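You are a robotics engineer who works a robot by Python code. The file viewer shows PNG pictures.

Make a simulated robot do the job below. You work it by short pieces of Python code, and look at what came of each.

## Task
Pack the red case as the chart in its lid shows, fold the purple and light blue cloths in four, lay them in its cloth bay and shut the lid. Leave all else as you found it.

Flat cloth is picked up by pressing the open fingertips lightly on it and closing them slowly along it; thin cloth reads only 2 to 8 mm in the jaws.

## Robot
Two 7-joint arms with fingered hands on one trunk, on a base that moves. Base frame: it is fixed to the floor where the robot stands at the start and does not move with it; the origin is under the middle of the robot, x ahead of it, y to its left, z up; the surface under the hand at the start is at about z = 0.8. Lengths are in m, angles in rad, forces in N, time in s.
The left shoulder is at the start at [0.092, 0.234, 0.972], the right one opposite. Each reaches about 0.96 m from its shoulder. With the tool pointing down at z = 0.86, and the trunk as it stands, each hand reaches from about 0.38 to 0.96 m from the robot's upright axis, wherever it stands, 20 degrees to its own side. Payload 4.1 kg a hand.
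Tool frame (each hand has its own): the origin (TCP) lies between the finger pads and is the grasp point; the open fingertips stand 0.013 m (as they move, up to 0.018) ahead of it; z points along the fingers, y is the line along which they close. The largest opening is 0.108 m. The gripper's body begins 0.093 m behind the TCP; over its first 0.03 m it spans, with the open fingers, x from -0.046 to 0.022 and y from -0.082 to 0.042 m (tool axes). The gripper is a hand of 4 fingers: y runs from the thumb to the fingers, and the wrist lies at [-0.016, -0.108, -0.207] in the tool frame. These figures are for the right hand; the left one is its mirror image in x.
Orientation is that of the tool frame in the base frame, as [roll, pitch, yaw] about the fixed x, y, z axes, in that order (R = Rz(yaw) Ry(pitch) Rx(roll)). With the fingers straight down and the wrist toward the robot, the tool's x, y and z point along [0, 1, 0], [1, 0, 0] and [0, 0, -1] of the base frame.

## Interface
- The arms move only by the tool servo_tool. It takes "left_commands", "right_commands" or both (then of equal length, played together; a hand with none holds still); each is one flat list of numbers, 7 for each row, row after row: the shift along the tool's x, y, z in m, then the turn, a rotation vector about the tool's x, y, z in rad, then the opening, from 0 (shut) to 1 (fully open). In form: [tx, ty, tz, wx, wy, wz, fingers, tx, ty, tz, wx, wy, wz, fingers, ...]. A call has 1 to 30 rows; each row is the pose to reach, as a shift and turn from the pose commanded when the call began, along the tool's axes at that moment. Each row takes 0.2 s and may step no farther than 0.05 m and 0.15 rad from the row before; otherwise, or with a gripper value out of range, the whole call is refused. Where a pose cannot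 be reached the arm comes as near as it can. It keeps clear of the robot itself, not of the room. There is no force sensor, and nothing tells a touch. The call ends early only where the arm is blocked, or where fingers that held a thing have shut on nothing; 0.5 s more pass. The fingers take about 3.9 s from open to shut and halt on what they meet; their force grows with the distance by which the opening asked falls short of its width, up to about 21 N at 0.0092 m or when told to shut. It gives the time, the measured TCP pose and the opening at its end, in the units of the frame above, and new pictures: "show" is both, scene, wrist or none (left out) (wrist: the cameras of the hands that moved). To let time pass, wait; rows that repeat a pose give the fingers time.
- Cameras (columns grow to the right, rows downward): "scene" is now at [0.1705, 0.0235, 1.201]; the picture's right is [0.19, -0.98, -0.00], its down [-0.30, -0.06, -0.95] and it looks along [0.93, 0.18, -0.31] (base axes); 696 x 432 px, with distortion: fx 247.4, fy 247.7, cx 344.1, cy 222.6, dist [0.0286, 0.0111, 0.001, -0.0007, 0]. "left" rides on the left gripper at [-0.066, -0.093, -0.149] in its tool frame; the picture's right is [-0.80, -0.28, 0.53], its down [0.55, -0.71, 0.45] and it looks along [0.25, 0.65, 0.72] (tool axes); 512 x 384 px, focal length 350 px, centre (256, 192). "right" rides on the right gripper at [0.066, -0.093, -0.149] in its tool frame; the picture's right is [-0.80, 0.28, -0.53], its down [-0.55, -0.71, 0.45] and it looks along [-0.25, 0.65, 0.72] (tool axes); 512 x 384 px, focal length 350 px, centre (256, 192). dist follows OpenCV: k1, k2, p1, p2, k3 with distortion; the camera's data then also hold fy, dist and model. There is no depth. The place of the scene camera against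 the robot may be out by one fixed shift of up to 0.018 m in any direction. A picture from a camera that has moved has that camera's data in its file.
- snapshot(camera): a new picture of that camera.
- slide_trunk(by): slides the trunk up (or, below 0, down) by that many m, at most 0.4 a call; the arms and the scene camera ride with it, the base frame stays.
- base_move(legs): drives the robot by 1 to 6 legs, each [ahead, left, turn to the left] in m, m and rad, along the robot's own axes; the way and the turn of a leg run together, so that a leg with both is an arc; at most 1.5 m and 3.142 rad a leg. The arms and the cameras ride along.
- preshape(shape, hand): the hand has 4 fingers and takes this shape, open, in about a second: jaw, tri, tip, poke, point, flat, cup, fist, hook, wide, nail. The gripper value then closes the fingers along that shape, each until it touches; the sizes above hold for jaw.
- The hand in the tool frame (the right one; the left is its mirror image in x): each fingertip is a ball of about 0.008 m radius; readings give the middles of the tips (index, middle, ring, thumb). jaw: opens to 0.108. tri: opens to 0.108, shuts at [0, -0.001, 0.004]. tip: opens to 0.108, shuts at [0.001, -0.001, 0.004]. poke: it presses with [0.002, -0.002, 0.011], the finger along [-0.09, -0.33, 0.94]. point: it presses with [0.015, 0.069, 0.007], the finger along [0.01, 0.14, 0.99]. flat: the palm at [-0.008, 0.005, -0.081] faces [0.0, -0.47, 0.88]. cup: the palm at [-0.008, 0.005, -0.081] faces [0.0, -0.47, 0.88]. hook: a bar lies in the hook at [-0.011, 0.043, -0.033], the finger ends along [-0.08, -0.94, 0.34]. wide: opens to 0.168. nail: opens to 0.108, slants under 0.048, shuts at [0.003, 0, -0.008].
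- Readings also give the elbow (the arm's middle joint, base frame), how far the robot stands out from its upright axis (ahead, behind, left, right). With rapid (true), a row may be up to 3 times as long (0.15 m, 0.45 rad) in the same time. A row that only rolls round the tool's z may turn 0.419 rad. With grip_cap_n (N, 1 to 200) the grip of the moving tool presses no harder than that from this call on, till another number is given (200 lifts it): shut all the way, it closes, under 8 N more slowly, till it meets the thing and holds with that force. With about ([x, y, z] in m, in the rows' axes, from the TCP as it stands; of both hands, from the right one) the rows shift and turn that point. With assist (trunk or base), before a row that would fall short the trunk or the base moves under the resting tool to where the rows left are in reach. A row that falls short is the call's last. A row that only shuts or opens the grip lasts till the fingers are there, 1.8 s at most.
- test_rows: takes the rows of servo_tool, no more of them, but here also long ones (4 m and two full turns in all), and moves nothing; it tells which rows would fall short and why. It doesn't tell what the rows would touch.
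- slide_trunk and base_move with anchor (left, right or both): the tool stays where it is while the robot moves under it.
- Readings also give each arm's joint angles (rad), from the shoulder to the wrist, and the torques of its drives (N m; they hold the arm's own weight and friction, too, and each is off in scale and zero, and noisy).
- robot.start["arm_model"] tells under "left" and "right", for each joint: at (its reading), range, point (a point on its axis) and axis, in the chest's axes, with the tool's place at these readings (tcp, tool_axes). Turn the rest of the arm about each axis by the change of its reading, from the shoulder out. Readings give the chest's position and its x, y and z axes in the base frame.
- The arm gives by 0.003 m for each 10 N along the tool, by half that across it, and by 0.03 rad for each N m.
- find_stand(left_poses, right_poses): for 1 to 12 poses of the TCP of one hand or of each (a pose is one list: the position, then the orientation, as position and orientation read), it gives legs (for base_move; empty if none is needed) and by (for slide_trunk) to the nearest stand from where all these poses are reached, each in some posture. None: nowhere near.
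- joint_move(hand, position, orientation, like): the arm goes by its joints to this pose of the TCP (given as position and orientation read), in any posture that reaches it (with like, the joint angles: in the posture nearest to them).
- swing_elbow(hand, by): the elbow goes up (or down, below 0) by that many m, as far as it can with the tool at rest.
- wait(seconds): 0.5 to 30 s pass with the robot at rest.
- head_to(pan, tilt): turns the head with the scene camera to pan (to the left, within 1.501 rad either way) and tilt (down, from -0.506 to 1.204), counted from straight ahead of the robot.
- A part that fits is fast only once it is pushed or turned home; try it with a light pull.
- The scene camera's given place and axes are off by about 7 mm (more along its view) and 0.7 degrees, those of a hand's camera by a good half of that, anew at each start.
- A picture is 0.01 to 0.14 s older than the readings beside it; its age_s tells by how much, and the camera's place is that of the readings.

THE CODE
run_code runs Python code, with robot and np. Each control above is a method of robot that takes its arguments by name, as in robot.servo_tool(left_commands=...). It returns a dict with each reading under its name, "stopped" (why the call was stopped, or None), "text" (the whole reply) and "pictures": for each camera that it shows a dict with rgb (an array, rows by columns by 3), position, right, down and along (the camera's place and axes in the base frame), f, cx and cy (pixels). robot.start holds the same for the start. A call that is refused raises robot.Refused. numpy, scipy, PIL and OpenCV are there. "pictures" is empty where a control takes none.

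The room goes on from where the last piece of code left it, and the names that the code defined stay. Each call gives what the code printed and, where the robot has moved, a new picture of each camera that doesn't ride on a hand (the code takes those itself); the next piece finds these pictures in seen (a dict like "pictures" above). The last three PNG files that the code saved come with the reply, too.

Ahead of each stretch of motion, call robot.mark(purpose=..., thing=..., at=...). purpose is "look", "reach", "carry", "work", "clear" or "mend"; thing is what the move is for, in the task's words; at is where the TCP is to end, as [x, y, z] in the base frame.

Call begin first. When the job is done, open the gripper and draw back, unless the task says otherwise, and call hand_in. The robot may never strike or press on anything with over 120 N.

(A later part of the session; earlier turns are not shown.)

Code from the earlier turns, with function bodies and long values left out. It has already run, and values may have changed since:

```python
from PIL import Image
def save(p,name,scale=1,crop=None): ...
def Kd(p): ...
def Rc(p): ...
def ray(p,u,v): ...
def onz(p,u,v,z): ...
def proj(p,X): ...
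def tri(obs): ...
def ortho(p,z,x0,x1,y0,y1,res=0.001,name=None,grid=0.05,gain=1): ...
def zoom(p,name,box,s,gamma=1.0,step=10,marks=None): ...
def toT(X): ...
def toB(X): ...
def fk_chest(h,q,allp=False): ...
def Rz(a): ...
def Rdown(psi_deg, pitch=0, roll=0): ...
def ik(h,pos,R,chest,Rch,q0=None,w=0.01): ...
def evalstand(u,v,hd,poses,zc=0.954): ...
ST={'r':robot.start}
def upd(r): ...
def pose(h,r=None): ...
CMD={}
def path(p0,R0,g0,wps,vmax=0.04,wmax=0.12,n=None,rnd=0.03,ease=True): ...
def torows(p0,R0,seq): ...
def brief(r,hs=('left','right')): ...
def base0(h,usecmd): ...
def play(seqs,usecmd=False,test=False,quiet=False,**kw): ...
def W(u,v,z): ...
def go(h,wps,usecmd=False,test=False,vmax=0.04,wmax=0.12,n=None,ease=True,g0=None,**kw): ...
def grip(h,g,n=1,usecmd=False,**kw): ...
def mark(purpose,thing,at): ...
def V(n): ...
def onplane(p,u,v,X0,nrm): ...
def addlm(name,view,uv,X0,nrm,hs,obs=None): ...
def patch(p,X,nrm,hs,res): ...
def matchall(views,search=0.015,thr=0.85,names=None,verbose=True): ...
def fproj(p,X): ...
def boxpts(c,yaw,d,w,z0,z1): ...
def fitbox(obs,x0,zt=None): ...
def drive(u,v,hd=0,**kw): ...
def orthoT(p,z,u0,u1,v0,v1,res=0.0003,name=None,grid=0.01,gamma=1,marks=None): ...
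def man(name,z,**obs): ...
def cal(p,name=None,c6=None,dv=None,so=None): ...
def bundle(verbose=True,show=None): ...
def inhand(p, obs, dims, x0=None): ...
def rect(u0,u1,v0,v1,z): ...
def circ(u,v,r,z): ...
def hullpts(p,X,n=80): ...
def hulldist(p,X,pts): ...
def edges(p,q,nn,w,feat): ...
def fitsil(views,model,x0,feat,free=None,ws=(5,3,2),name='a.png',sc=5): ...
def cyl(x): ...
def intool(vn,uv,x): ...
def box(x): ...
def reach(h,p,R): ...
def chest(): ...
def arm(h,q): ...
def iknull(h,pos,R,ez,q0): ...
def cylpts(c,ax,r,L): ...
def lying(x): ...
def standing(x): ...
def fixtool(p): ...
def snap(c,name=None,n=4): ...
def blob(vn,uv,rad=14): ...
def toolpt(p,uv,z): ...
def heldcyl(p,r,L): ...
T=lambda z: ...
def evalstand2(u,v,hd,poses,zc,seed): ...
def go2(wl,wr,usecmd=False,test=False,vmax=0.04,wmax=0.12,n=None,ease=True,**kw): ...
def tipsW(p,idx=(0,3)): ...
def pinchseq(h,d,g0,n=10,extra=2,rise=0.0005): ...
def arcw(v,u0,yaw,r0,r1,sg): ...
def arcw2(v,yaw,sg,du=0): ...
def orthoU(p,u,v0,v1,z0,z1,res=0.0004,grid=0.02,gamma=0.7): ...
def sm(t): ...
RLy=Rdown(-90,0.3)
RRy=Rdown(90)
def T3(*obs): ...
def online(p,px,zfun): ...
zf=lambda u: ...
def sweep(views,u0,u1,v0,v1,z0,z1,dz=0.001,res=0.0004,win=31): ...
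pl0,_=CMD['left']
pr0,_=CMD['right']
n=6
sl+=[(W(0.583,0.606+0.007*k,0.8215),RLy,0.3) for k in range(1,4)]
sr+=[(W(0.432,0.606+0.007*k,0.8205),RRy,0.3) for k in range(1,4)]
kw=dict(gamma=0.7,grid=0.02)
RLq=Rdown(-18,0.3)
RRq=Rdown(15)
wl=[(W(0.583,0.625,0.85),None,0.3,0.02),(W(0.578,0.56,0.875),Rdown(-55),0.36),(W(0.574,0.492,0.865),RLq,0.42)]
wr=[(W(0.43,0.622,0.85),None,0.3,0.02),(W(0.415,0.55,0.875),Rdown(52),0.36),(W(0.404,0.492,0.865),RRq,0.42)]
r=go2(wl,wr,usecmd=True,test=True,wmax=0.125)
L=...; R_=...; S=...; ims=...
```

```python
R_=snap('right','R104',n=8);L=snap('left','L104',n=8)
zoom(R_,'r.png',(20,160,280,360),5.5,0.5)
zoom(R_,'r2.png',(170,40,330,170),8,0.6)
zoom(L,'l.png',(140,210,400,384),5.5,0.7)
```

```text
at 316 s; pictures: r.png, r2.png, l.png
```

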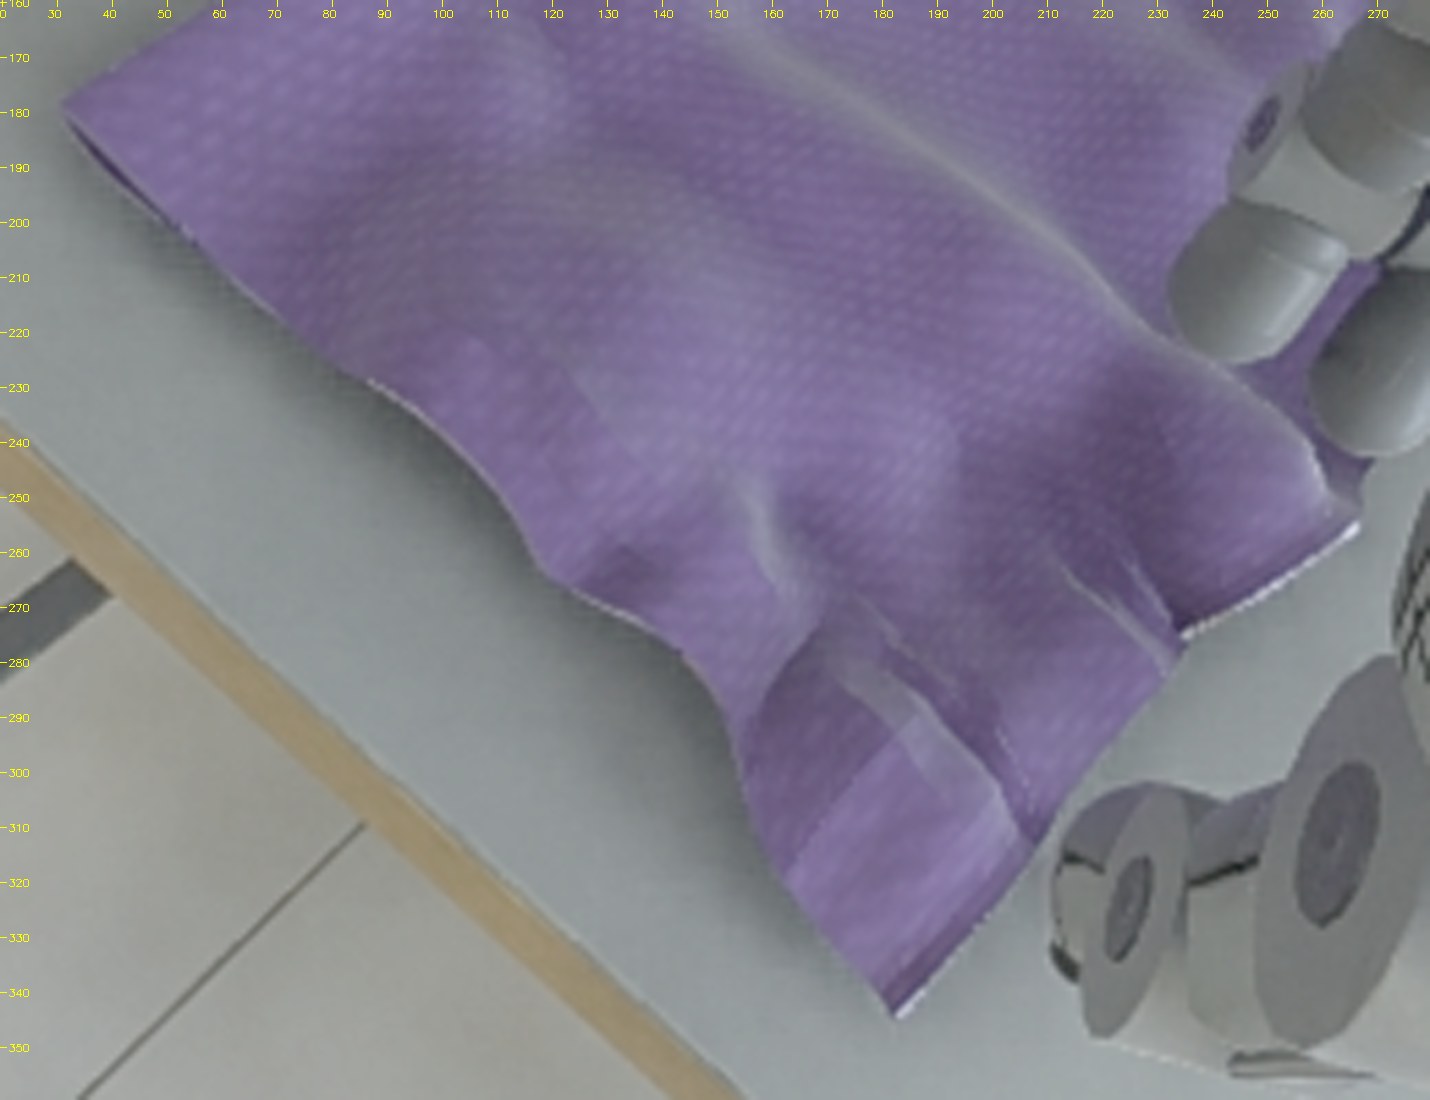

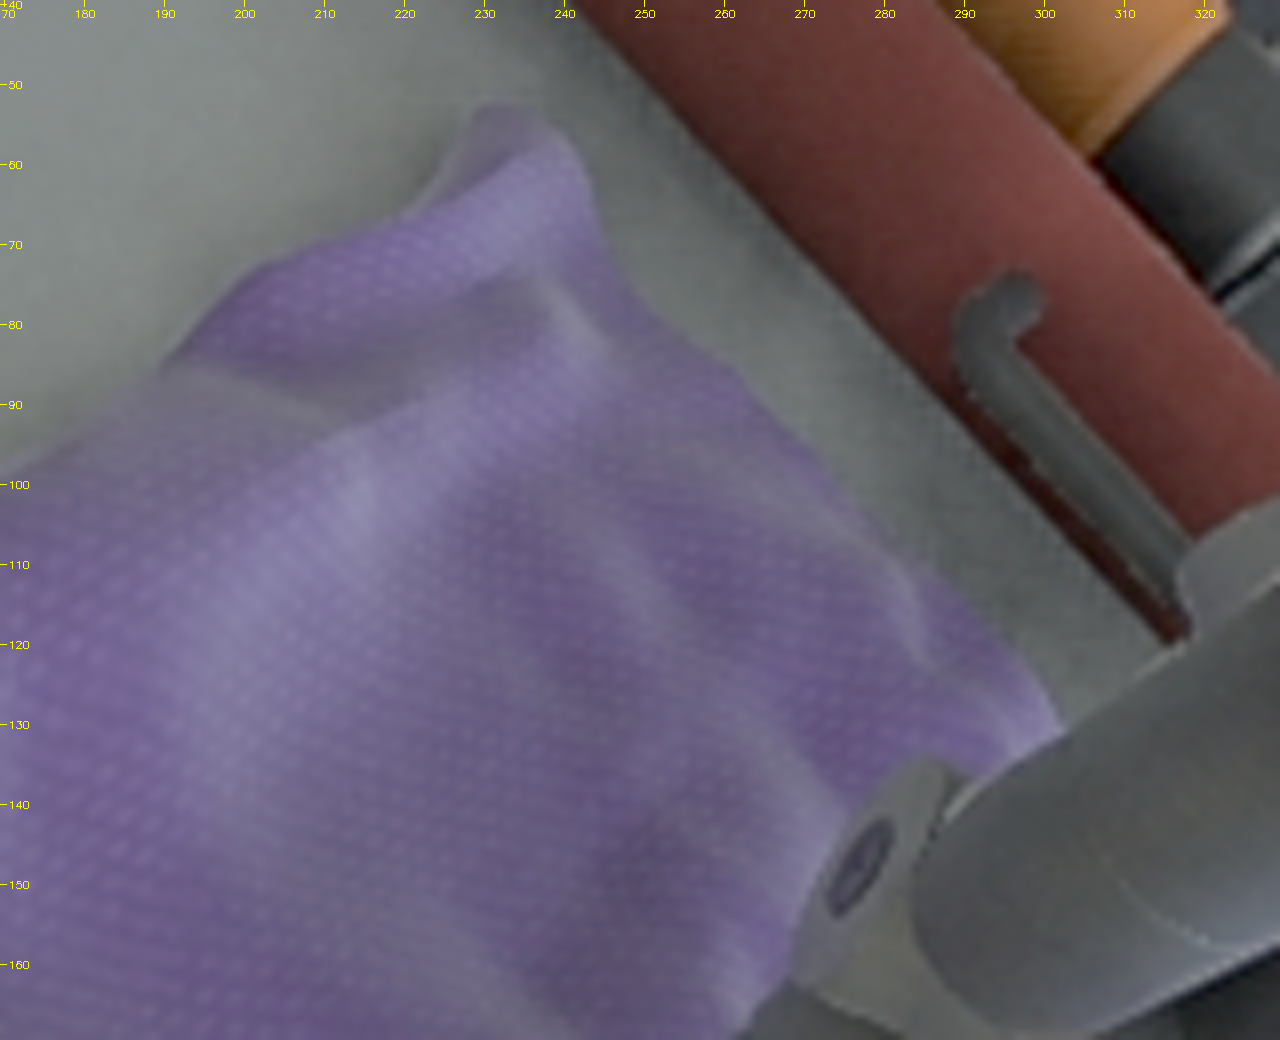

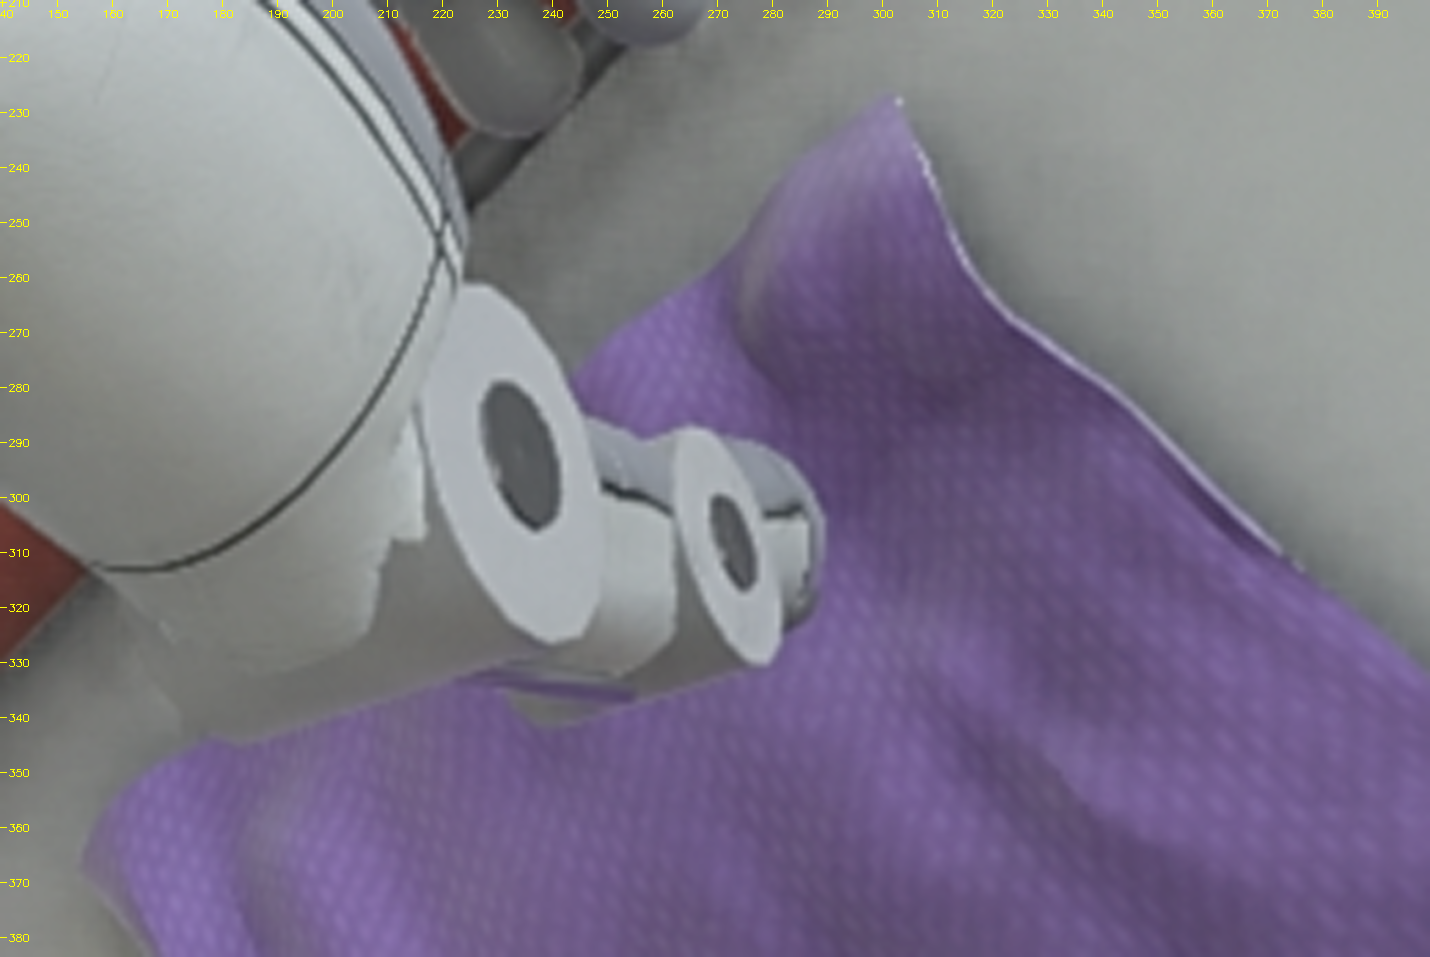

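```python
RLq=Rdown(-12,0.3);RRq=Rdown(6)
mark('mend','purple cloth',W(0.488,0.491,0.8115))
wl=[(W(0.5655,0.492,0.828),RLq,0.46,0.02),(W(0.5655,0.492,0.8115),RLq,0.46,0.009)]
wr=[(W(0.411,0.4915,0.828),RRq,0.46,0.02),(W(0.411,0.4915,0.8115),RRq,0.46,0.009)]
r=go2(wl,wr,usecmd=True,test=True)
if 'every row' in r['text']:
    go2(wl,wr,usecmd=True)
    L1=snap('left','L105',n=1);R1=snap('right','R105',n=1)
    play({'left':pinchseq('left',[0,0,0],0.46,10,2,rise=0),'right':pinchseq('right',[0,0,0],0.46,10,2,rise=0)},usecmd=True,grip_cap_n=11)
    L=snap('left','L106',n=1);R_=snap('right','R106',n=1)
    c=lambda p,x0:p['rgb'][130:,x0:x0+330]
    Image.fromarray(((np.vstack([np.hstack([c(L1,150),c(R1,30)]),np.hstack([c(L,150),c(R_,30)])])/255)**0.6*255).astype(np.uint8)).resize((1650,1270),Image.LANCZOS).save('p.png')
```

```text
6 rows: every row is in reach
left fingertips at the last pose, as now bent (base frame): [[0.739, 0.184, 0.806], [0.75, 0.199, 0.806], [0.731, 0.235, 0.871], [0.698, 0.23, 0.808]]
right fingertips at the last pose, as now bent (base frame): [[0.61, 0.272, 0.807], [0.605, 0.255, 0.807], [0.564, 0.25, 0.871], [0.55, 0.28, 0.809]]
t 317.5 stopped None
  left T [0.566  0.4918 0.8136] yaw -11.9 z [ 0.006 -0.004 -1.   ] gap 0.0493 q [1.325, 1.07, -1.726, 2.053, 0.576, -0.897, 1.527]
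  right T [0.4106 0.4908 0.8134] yaw 6.0 z [ 0.002 -0.002 -1.   ] gap 0.0493 q [1.513, 0.195, -1.684, 1.963, 0.744, -1.548, 2.114]
t 320.6 stopped None
  left T [0.5657 0.4921 0.8127] yaw -11.9 z [ 0.001 -0.005 -1.   ] gap 0.0081 q [1.326, 1.07, -1.726, 2.051, 0.583, -0.895, 1.524]
  right T [0.4106 0.4908 0.813 ] yaw 6.1 z [-0.002 -0.    -1.   ] gap 0.0081 q [1.513, 0.195, -1.682, 1.963, 0.745, -1.546, 2.112]
at 321 s; pictures: scene, p.png
```

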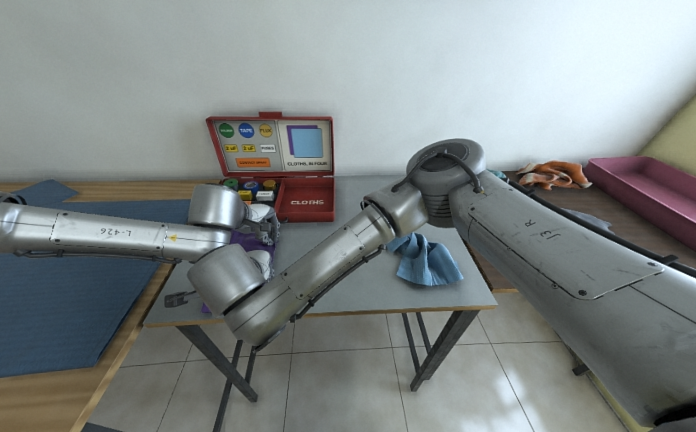

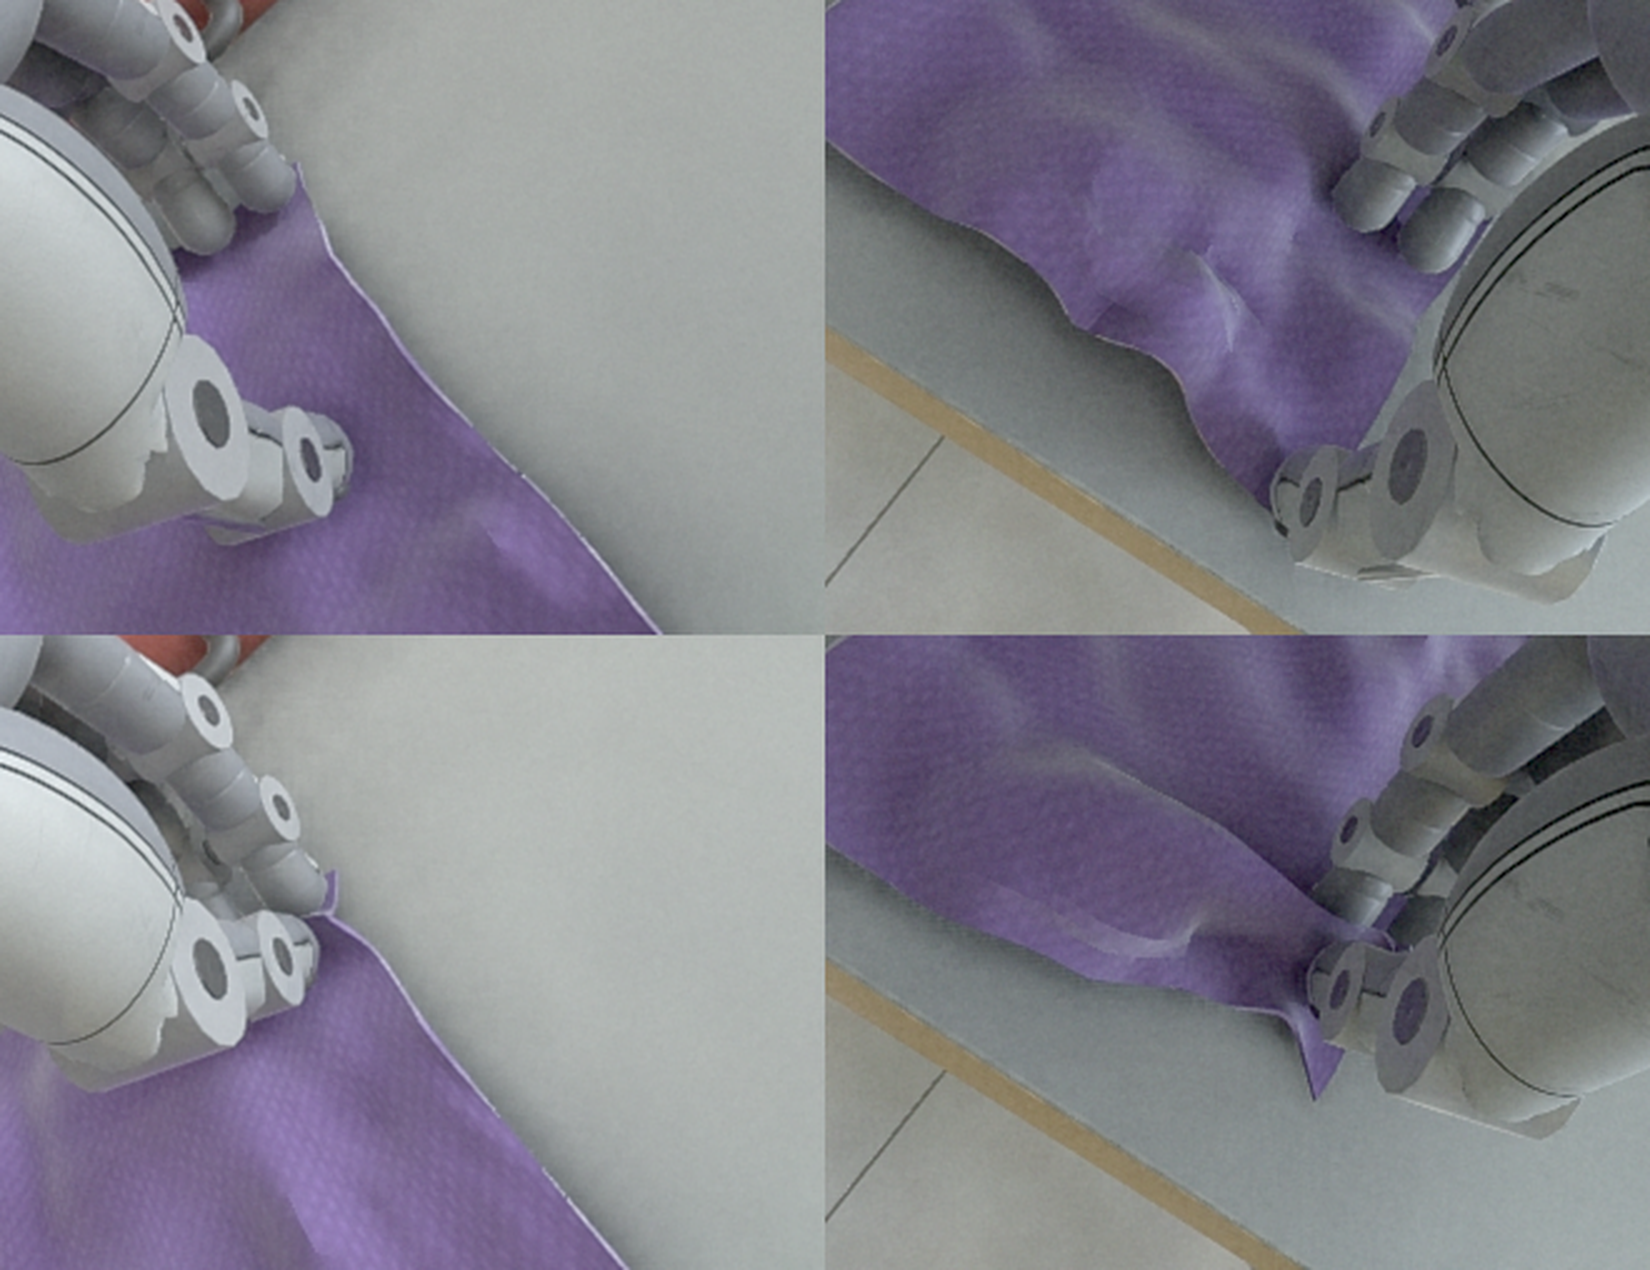

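```python
wl=[(W(0.5655,0.492,0.826),None,0,0.008),(W(0.564,0.525,0.885),None,0,0.022)]
wr=[(W(0.411,0.4915,0.826),None,0,0.008),(W(0.412,0.525,0.885),None,0,0.022)]
r=go2(wl,wr,usecmd=True,grip_cap_n=8,show='wrist')
L=snap('left','L107',n=1);R_=snap('right','R107',n=1)
Image.fromarray(((np.hstack([L['rgb'],R_['rgb']])/255)**0.6*255).astype(np.uint8)).resize((1920,720),Image.LANCZOS).save('p.png')
ims=[orthoT(p,0.806,0.35,0.65,0.44,0.64,0.00035,gamma=0.6,grid=0.02) for p in (L,R_)]
Image.fromarray(np.hstack(ims)).save('o.png')
```

```text
t 322.6 stopped None
  left T [0.5644 0.5252 0.8838] yaw -11.9 z [-0.002 -0.004 -1.   ] gap 0.0047 q [1.464, 1.211, -1.721, 2.138, 0.771, -0.881, 1.407]
  right T [0.4118 0.524  0.8852] yaw 6.1 z [-0.004 -0.    -1.   ] gap 0.0053 q [1.642, 0.169, -1.548, 1.939, 0.911, -1.588, 2.066]
at 323 s; pictures: scene, p.png, o.png
```

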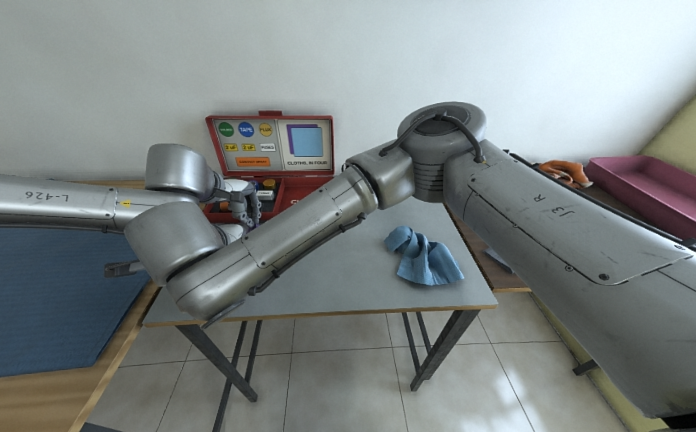

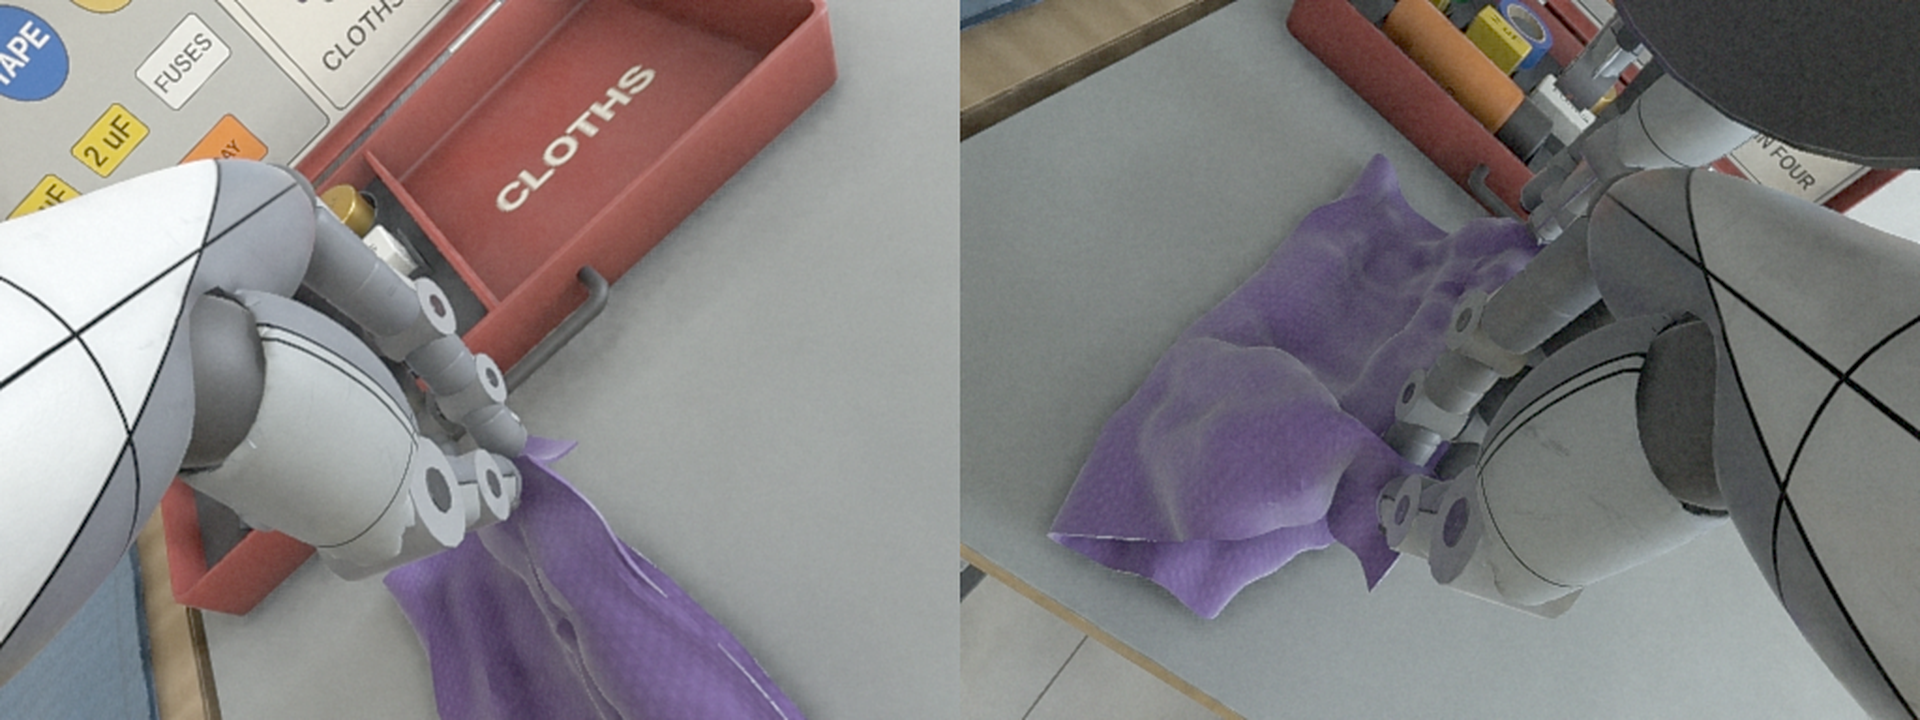

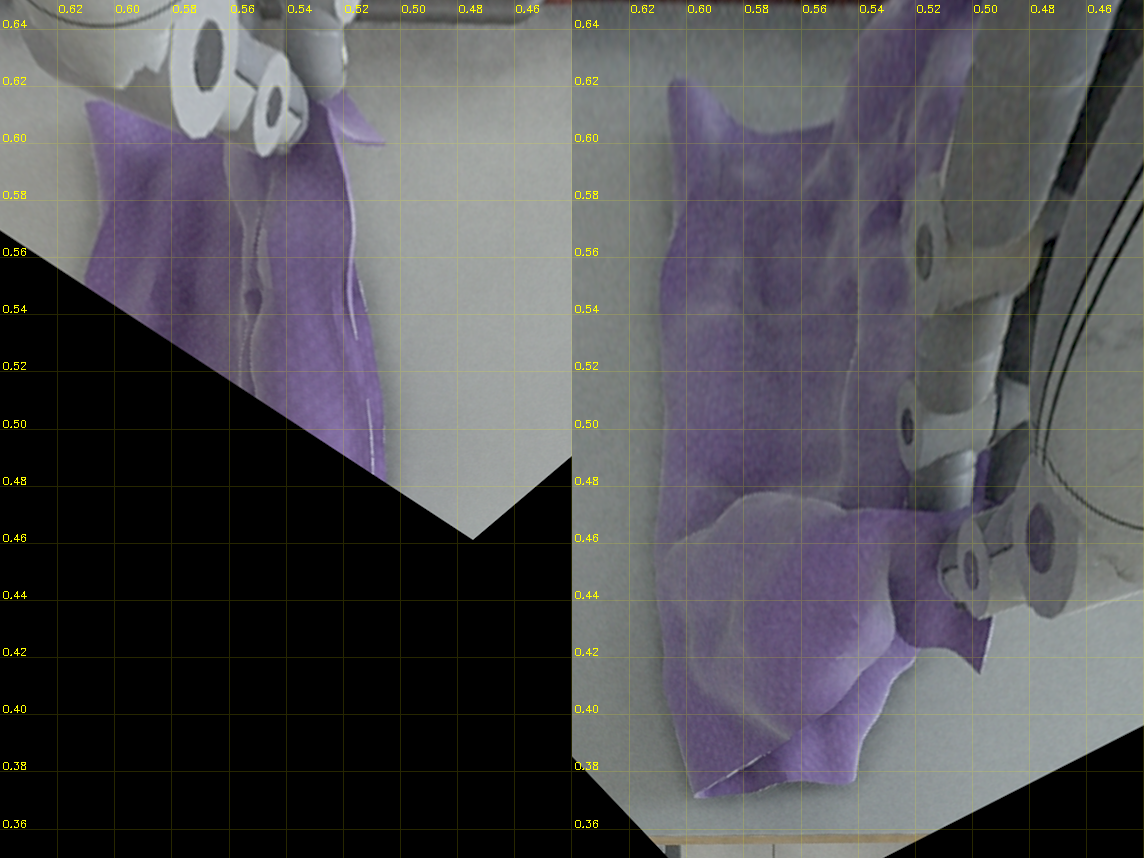

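```python
mark('mend','purple cloth',W(0.488,0.40,0.93))
def both(P,ul=0.564,ur=0.412): return [(W(ul,v,z),None,0,s) for v,z,s in P],[(W(ur,v,z),None,0,s) for v,z,s in P]
P1=[(0.575,1.0,0.04),(0.585,1.065,0.03)]
P2=[(0.515,1.03,0.032),(0.40,0.93,0.032)]
wl,wr=both(P1+P2)
r=go2(wl,wr,usecmd=True,test=True)
if 'every row' in r['text']:
    r1=go2(*both(P1),usecmd=True,show='both')
    r2=go2(*both(P2),usecmd=True)
    L=snap('left','L108',n=1);R_=snap('right','R108',n=1);S=snap('scene','S108',n=1)
    pp_=r1['pictures']
    Image.fromarray(((np.vstack([np.hstack([pp_['left']['rgb'],pp_['right']['rgb']]),np.hstack([L['rgb'],R_['rgb']])])/255)**0.65*255).astype(np.uint8)).resize((1536,1152),Image.LANCZOS).save('p.png')
    zoom(pp_['scene'],'z0.png',(100,130,300,330),4,0.7)
    ims=[orthoT(p,0.806,0.35,0.65,0.36,0.58,0.0004,gamma=0.6,grid=0.02) for p in (S,L,R_)]
    Image.fromarray(np.hstack(ims)).save('o.png')
```

```text
15 rows: every row is in reach
left fingertips at the last pose, as now bent (base frame): [[0.683, 0.114, 0.925], [0.691, 0.131, 0.927], [0.693, 0.151, 1.0], [0.676, 0.128, 0.928]]
right fingertips at the last pose, as now bent (base frame): [[0.553, 0.195, 0.926], [0.546, 0.178, 0.927], [0.528, 0.165, 1.001], [0.537, 0.193, 0.929]]
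t 324.7 stopped None
  left T [0.5653 0.5854 1.0638] yaw -11.9 z [-0.002 -0.004 -1.   ] gap 0.0034 q [1.813, 1.424, -1.653, 2.121, 1.354, -0.96, 0.995]
  right T [0.4124 0.5836 1.0658] yaw 6.0 z [ 0.003  0.003 -1.   ] gap 0.0043 q [1.958, 0.148, -1.286, 1.74, 1.25, -1.639, 1.899]
t 327.3 stopped None
  left T [0.5649 0.3999 0.9287] yaw -11.9 z [-0.001 -0.004 -1.   ] gap 0.0 q [1.627, 0.963, -1.695, 2.117, 0.885, -1.052, 1.559]
  right T [0.4114 0.3989 0.93  ] yaw 5.8 z [ 0.     0.004 -1.   ] gap 0.0043 q [1.646, 0.51, -1.531, 2.299, 0.929, -1.607, 2.084]
at 327 s; pictures: scene, p.png, z0.png, o.png
```

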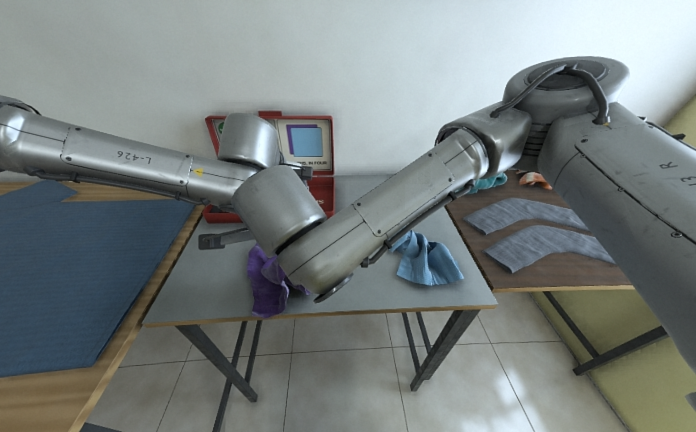

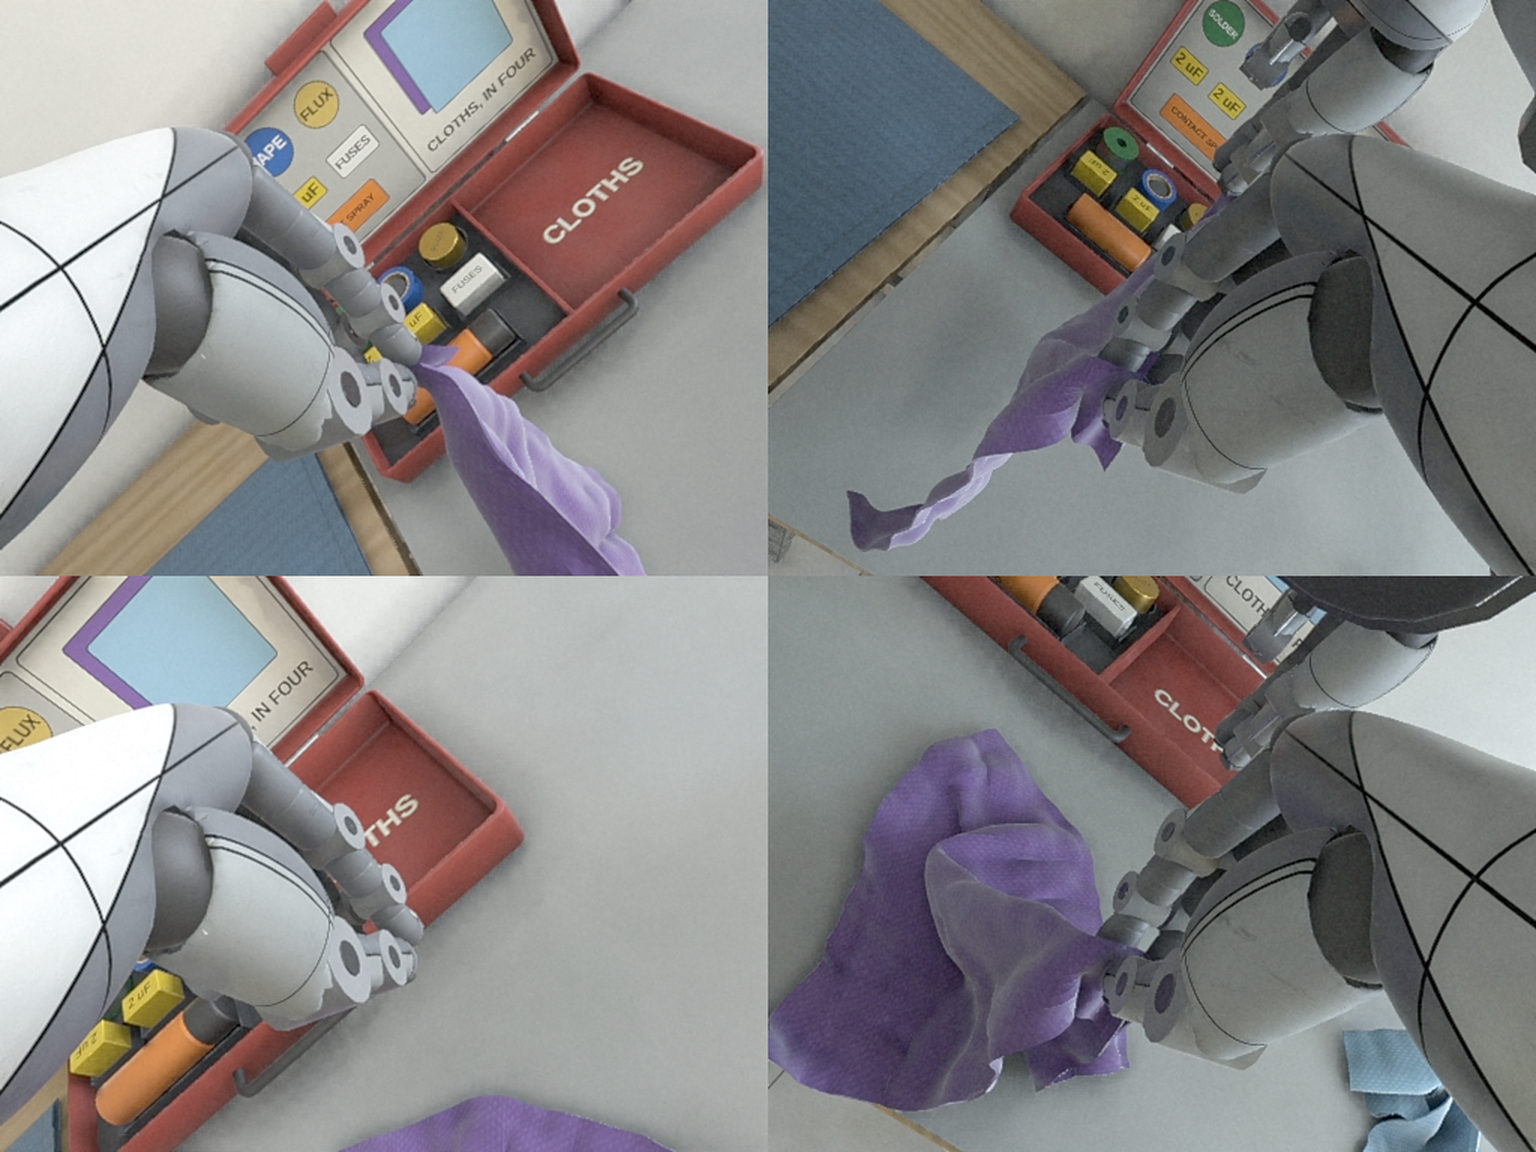

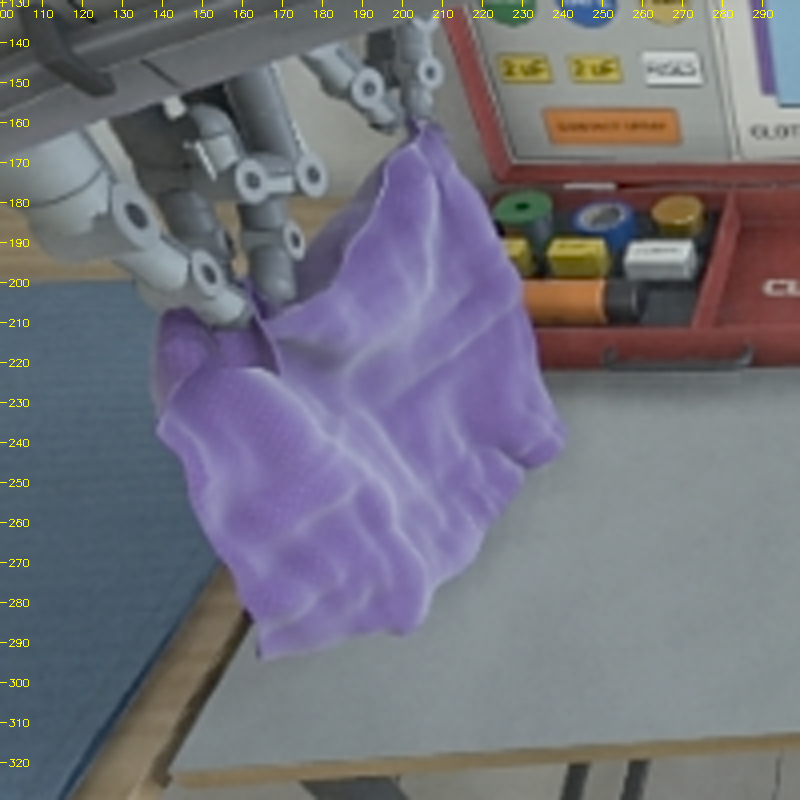

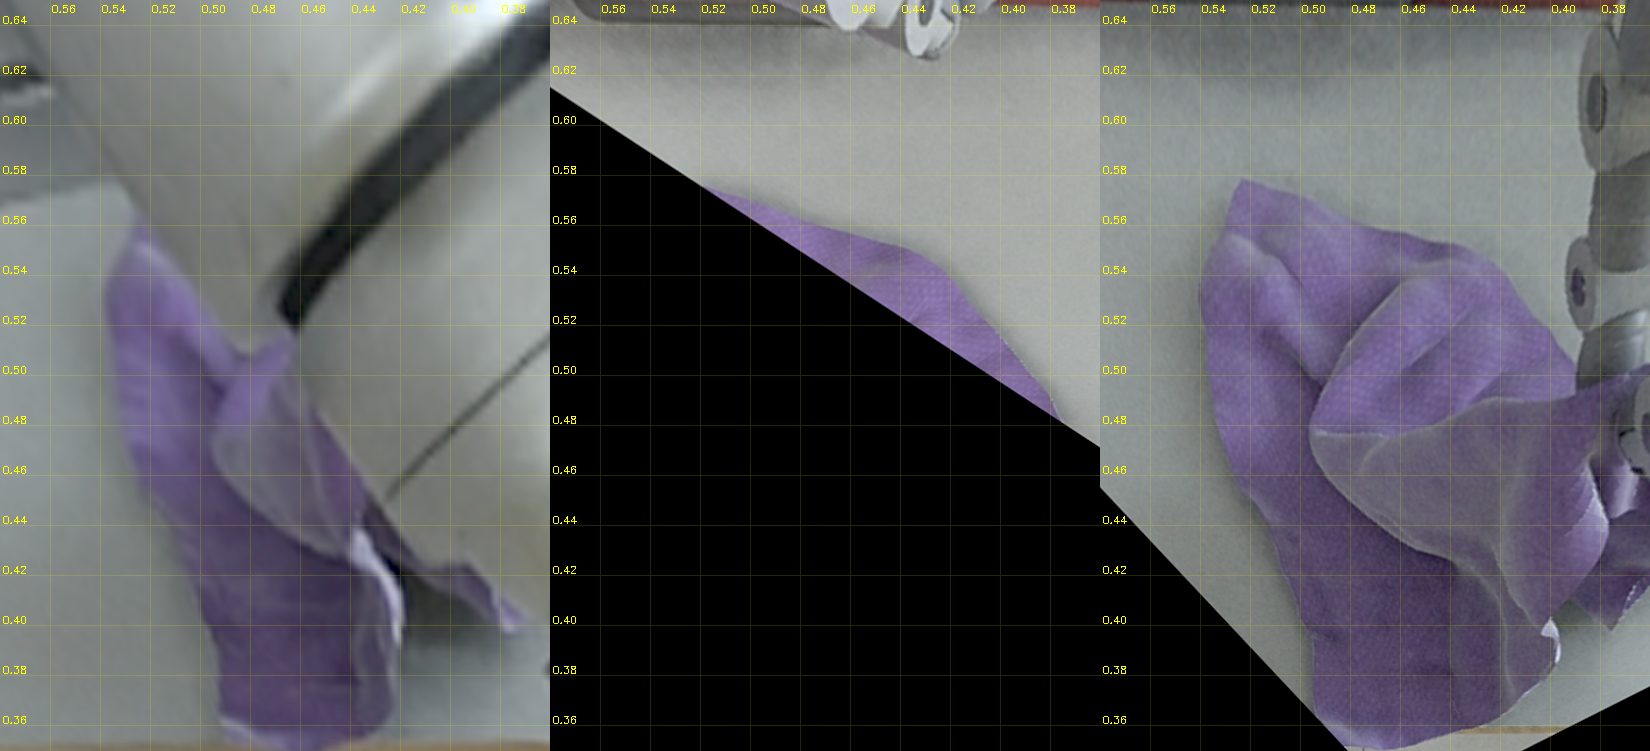

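```python
mark('mend','purple cloth',W(0.425,0.29,0.85))
wl=[(W(0.55,0.50,0.93),Rdown(-10),0.5)]
wr=[(W(0.42,0.33,0.885),Rdown(3),0),(W(0.428,0.285,0.845),Rdown(0),0)]
r=go2(wl,wr,usecmd=True,test=True,n=10)
if 'every row' in r['text']:
    go2(wl,wr,usecmd=True,n=10)
    drive(-0.195,0.335,0,anchor='right')
    brief(ST['r'],['left','right'])
    L=snap('left','L109',n=3);R_=snap('right','R109',n=3);S=snap('scene','S109',n=3)
    Image.fromarray(((np.hstack([L['rgb'],R_['rgb']])/255)**0.65*255).astype(np.uint8)).resize((1792,672),Image.LANCZOS).save('p.png')
    ims=[orthoT(p,0.806,0.33,0.62,0.25,0.58,0.0005,gamma=0.6,grid=0.02) for p in (S,L,R_)]
    Image.fromarray(np.hstack(ims)).save('o.png')
```

```text
10 rows: every row is in reach
left fingertips at the last pose, as now bent (base frame): [[0.71, 0.211, 0.925], [0.72, 0.228, 0.926], [0.722, 0.247, 1.001], [0.705, 0.223, 0.928]]
right fingertips at the last pose, as now bent (base frame): [[0.52, 0.084, 0.84], [0.511, 0.067, 0.841], [0.492, 0.056, 0.915], [0.503, 0.083, 0.842]]
t 329.8 stopped None
  left T [0.5512 0.4996 0.9293] yaw -9.9 z [-0.002  0.    -1.   ] gap 0.0434 q [1.574, 1.206, -1.714, 2.211, 0.86, -0.981, 1.466]
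  right T [0.428  0.2844 0.8446] yaw -0.2 z [ 0.004  0.005 -1.   ] gap 0.0031 q [1.428, 0.73, -1.714, 2.395, 0.623, -1.566, 2.107]
stopped None base [-0.1916  0.3391  0.    ] -0.35284720624313987
t 333.4 stopped None
  left T [0.4404 0.517  0.9292] yaw -10.4 z [-0.002  0.    -1.   ] gap 0.0515 q [1.573, 1.206, -1.714, 2.213, 0.855, -0.981, 1.468]
  right T [0.432  0.2835 0.8445] yaw -0.2 z [-0.002  0.003 -1.   ] gap 0.004 q [1.449, 0.78, -1.681, 2.084, 0.698, -1.288, 1.854]
at 333 s; pictures: scene, p.png, o.png
```

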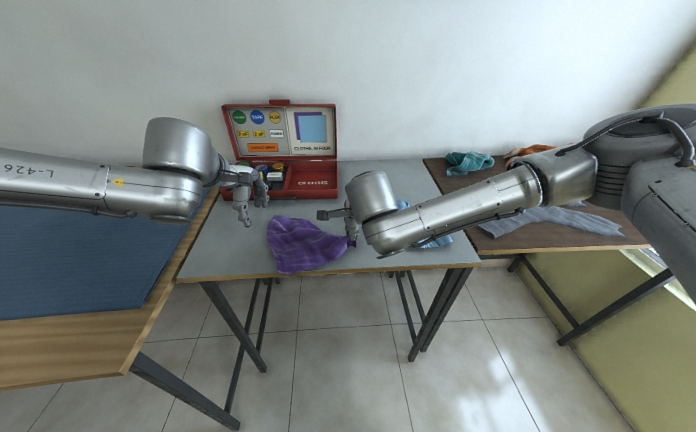

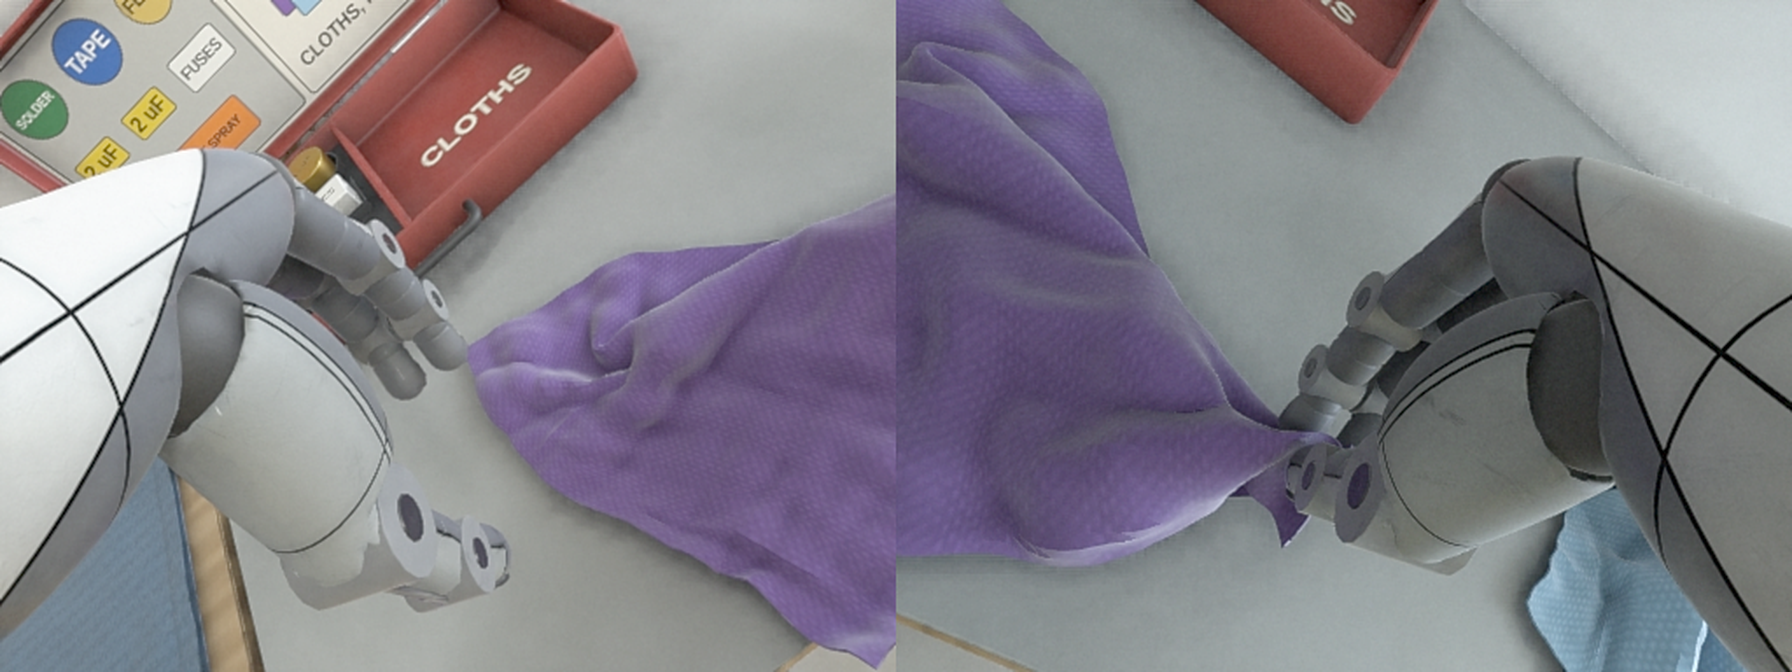

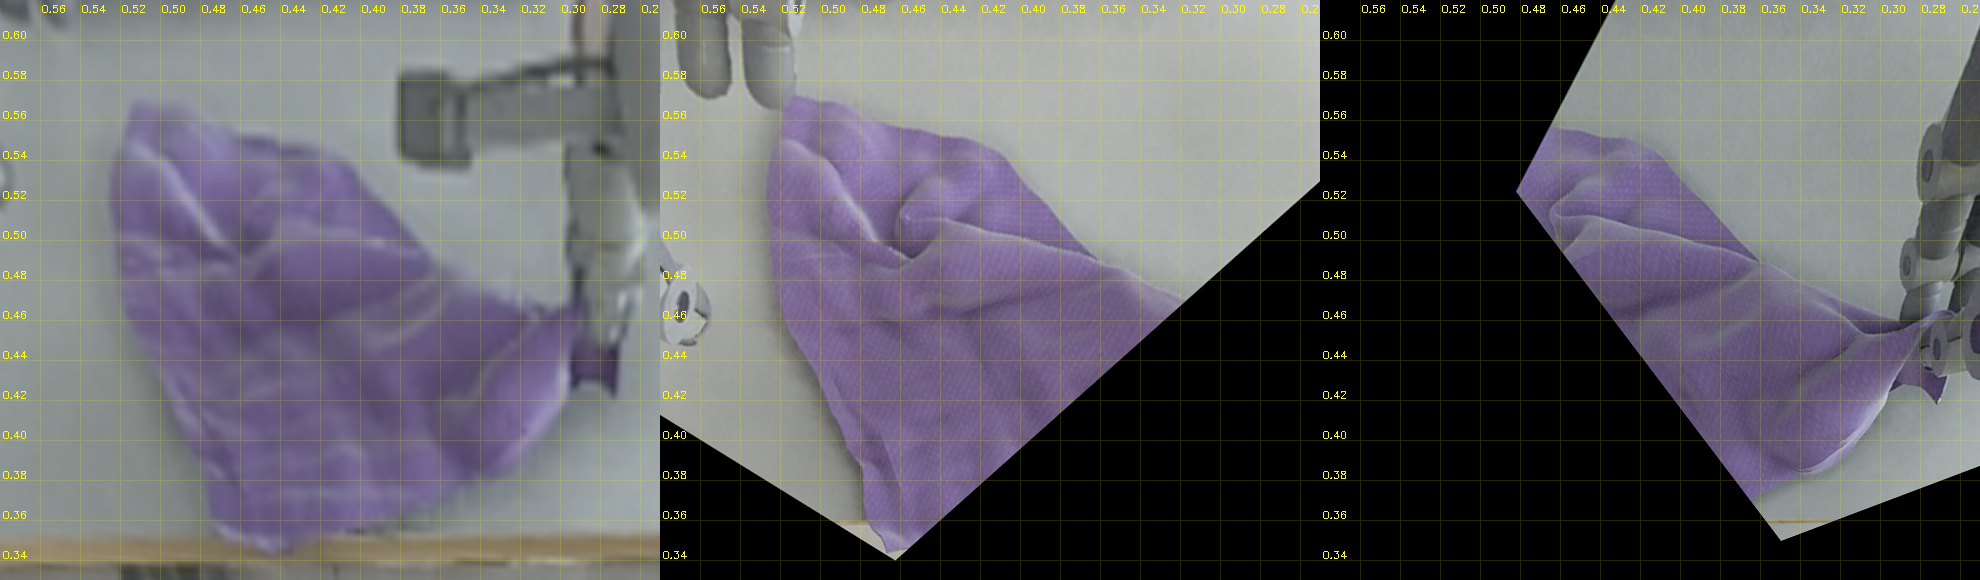

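```python
mark('reach','purple cloth',W(0.375,0.47,0.875))
CMD['left']=pose('left');CMD['right']=pose('right')
go('left',[(W(0.37,0.475,0.885),Rdown(-15,10),0.45,0.02)],usecmd=True)
L=snap('left','L110',n=3);S=snap('scene','S110',n=4)
zoom(L,'l.png',(200,150,512,384),4,0.7)
zoom(S,'z.png',(255,205,365,290),10,0.7,step=5)
orthoT(L,0.806,0.32,0.50,0.36,0.54,0.0002,'o.png',gamma=0.7)
```

```text
t 335.4 stopped None
  left T [0.3697 0.475  0.8853] yaw -14.8 z [ 0.169 -0.041 -0.985] gap 0.048 q [1.351, 1.166, -1.731, 2.426, 0.316, -1.14, 1.728]
at 335 s; pictures: scene, l.png, z.png, o.png
```

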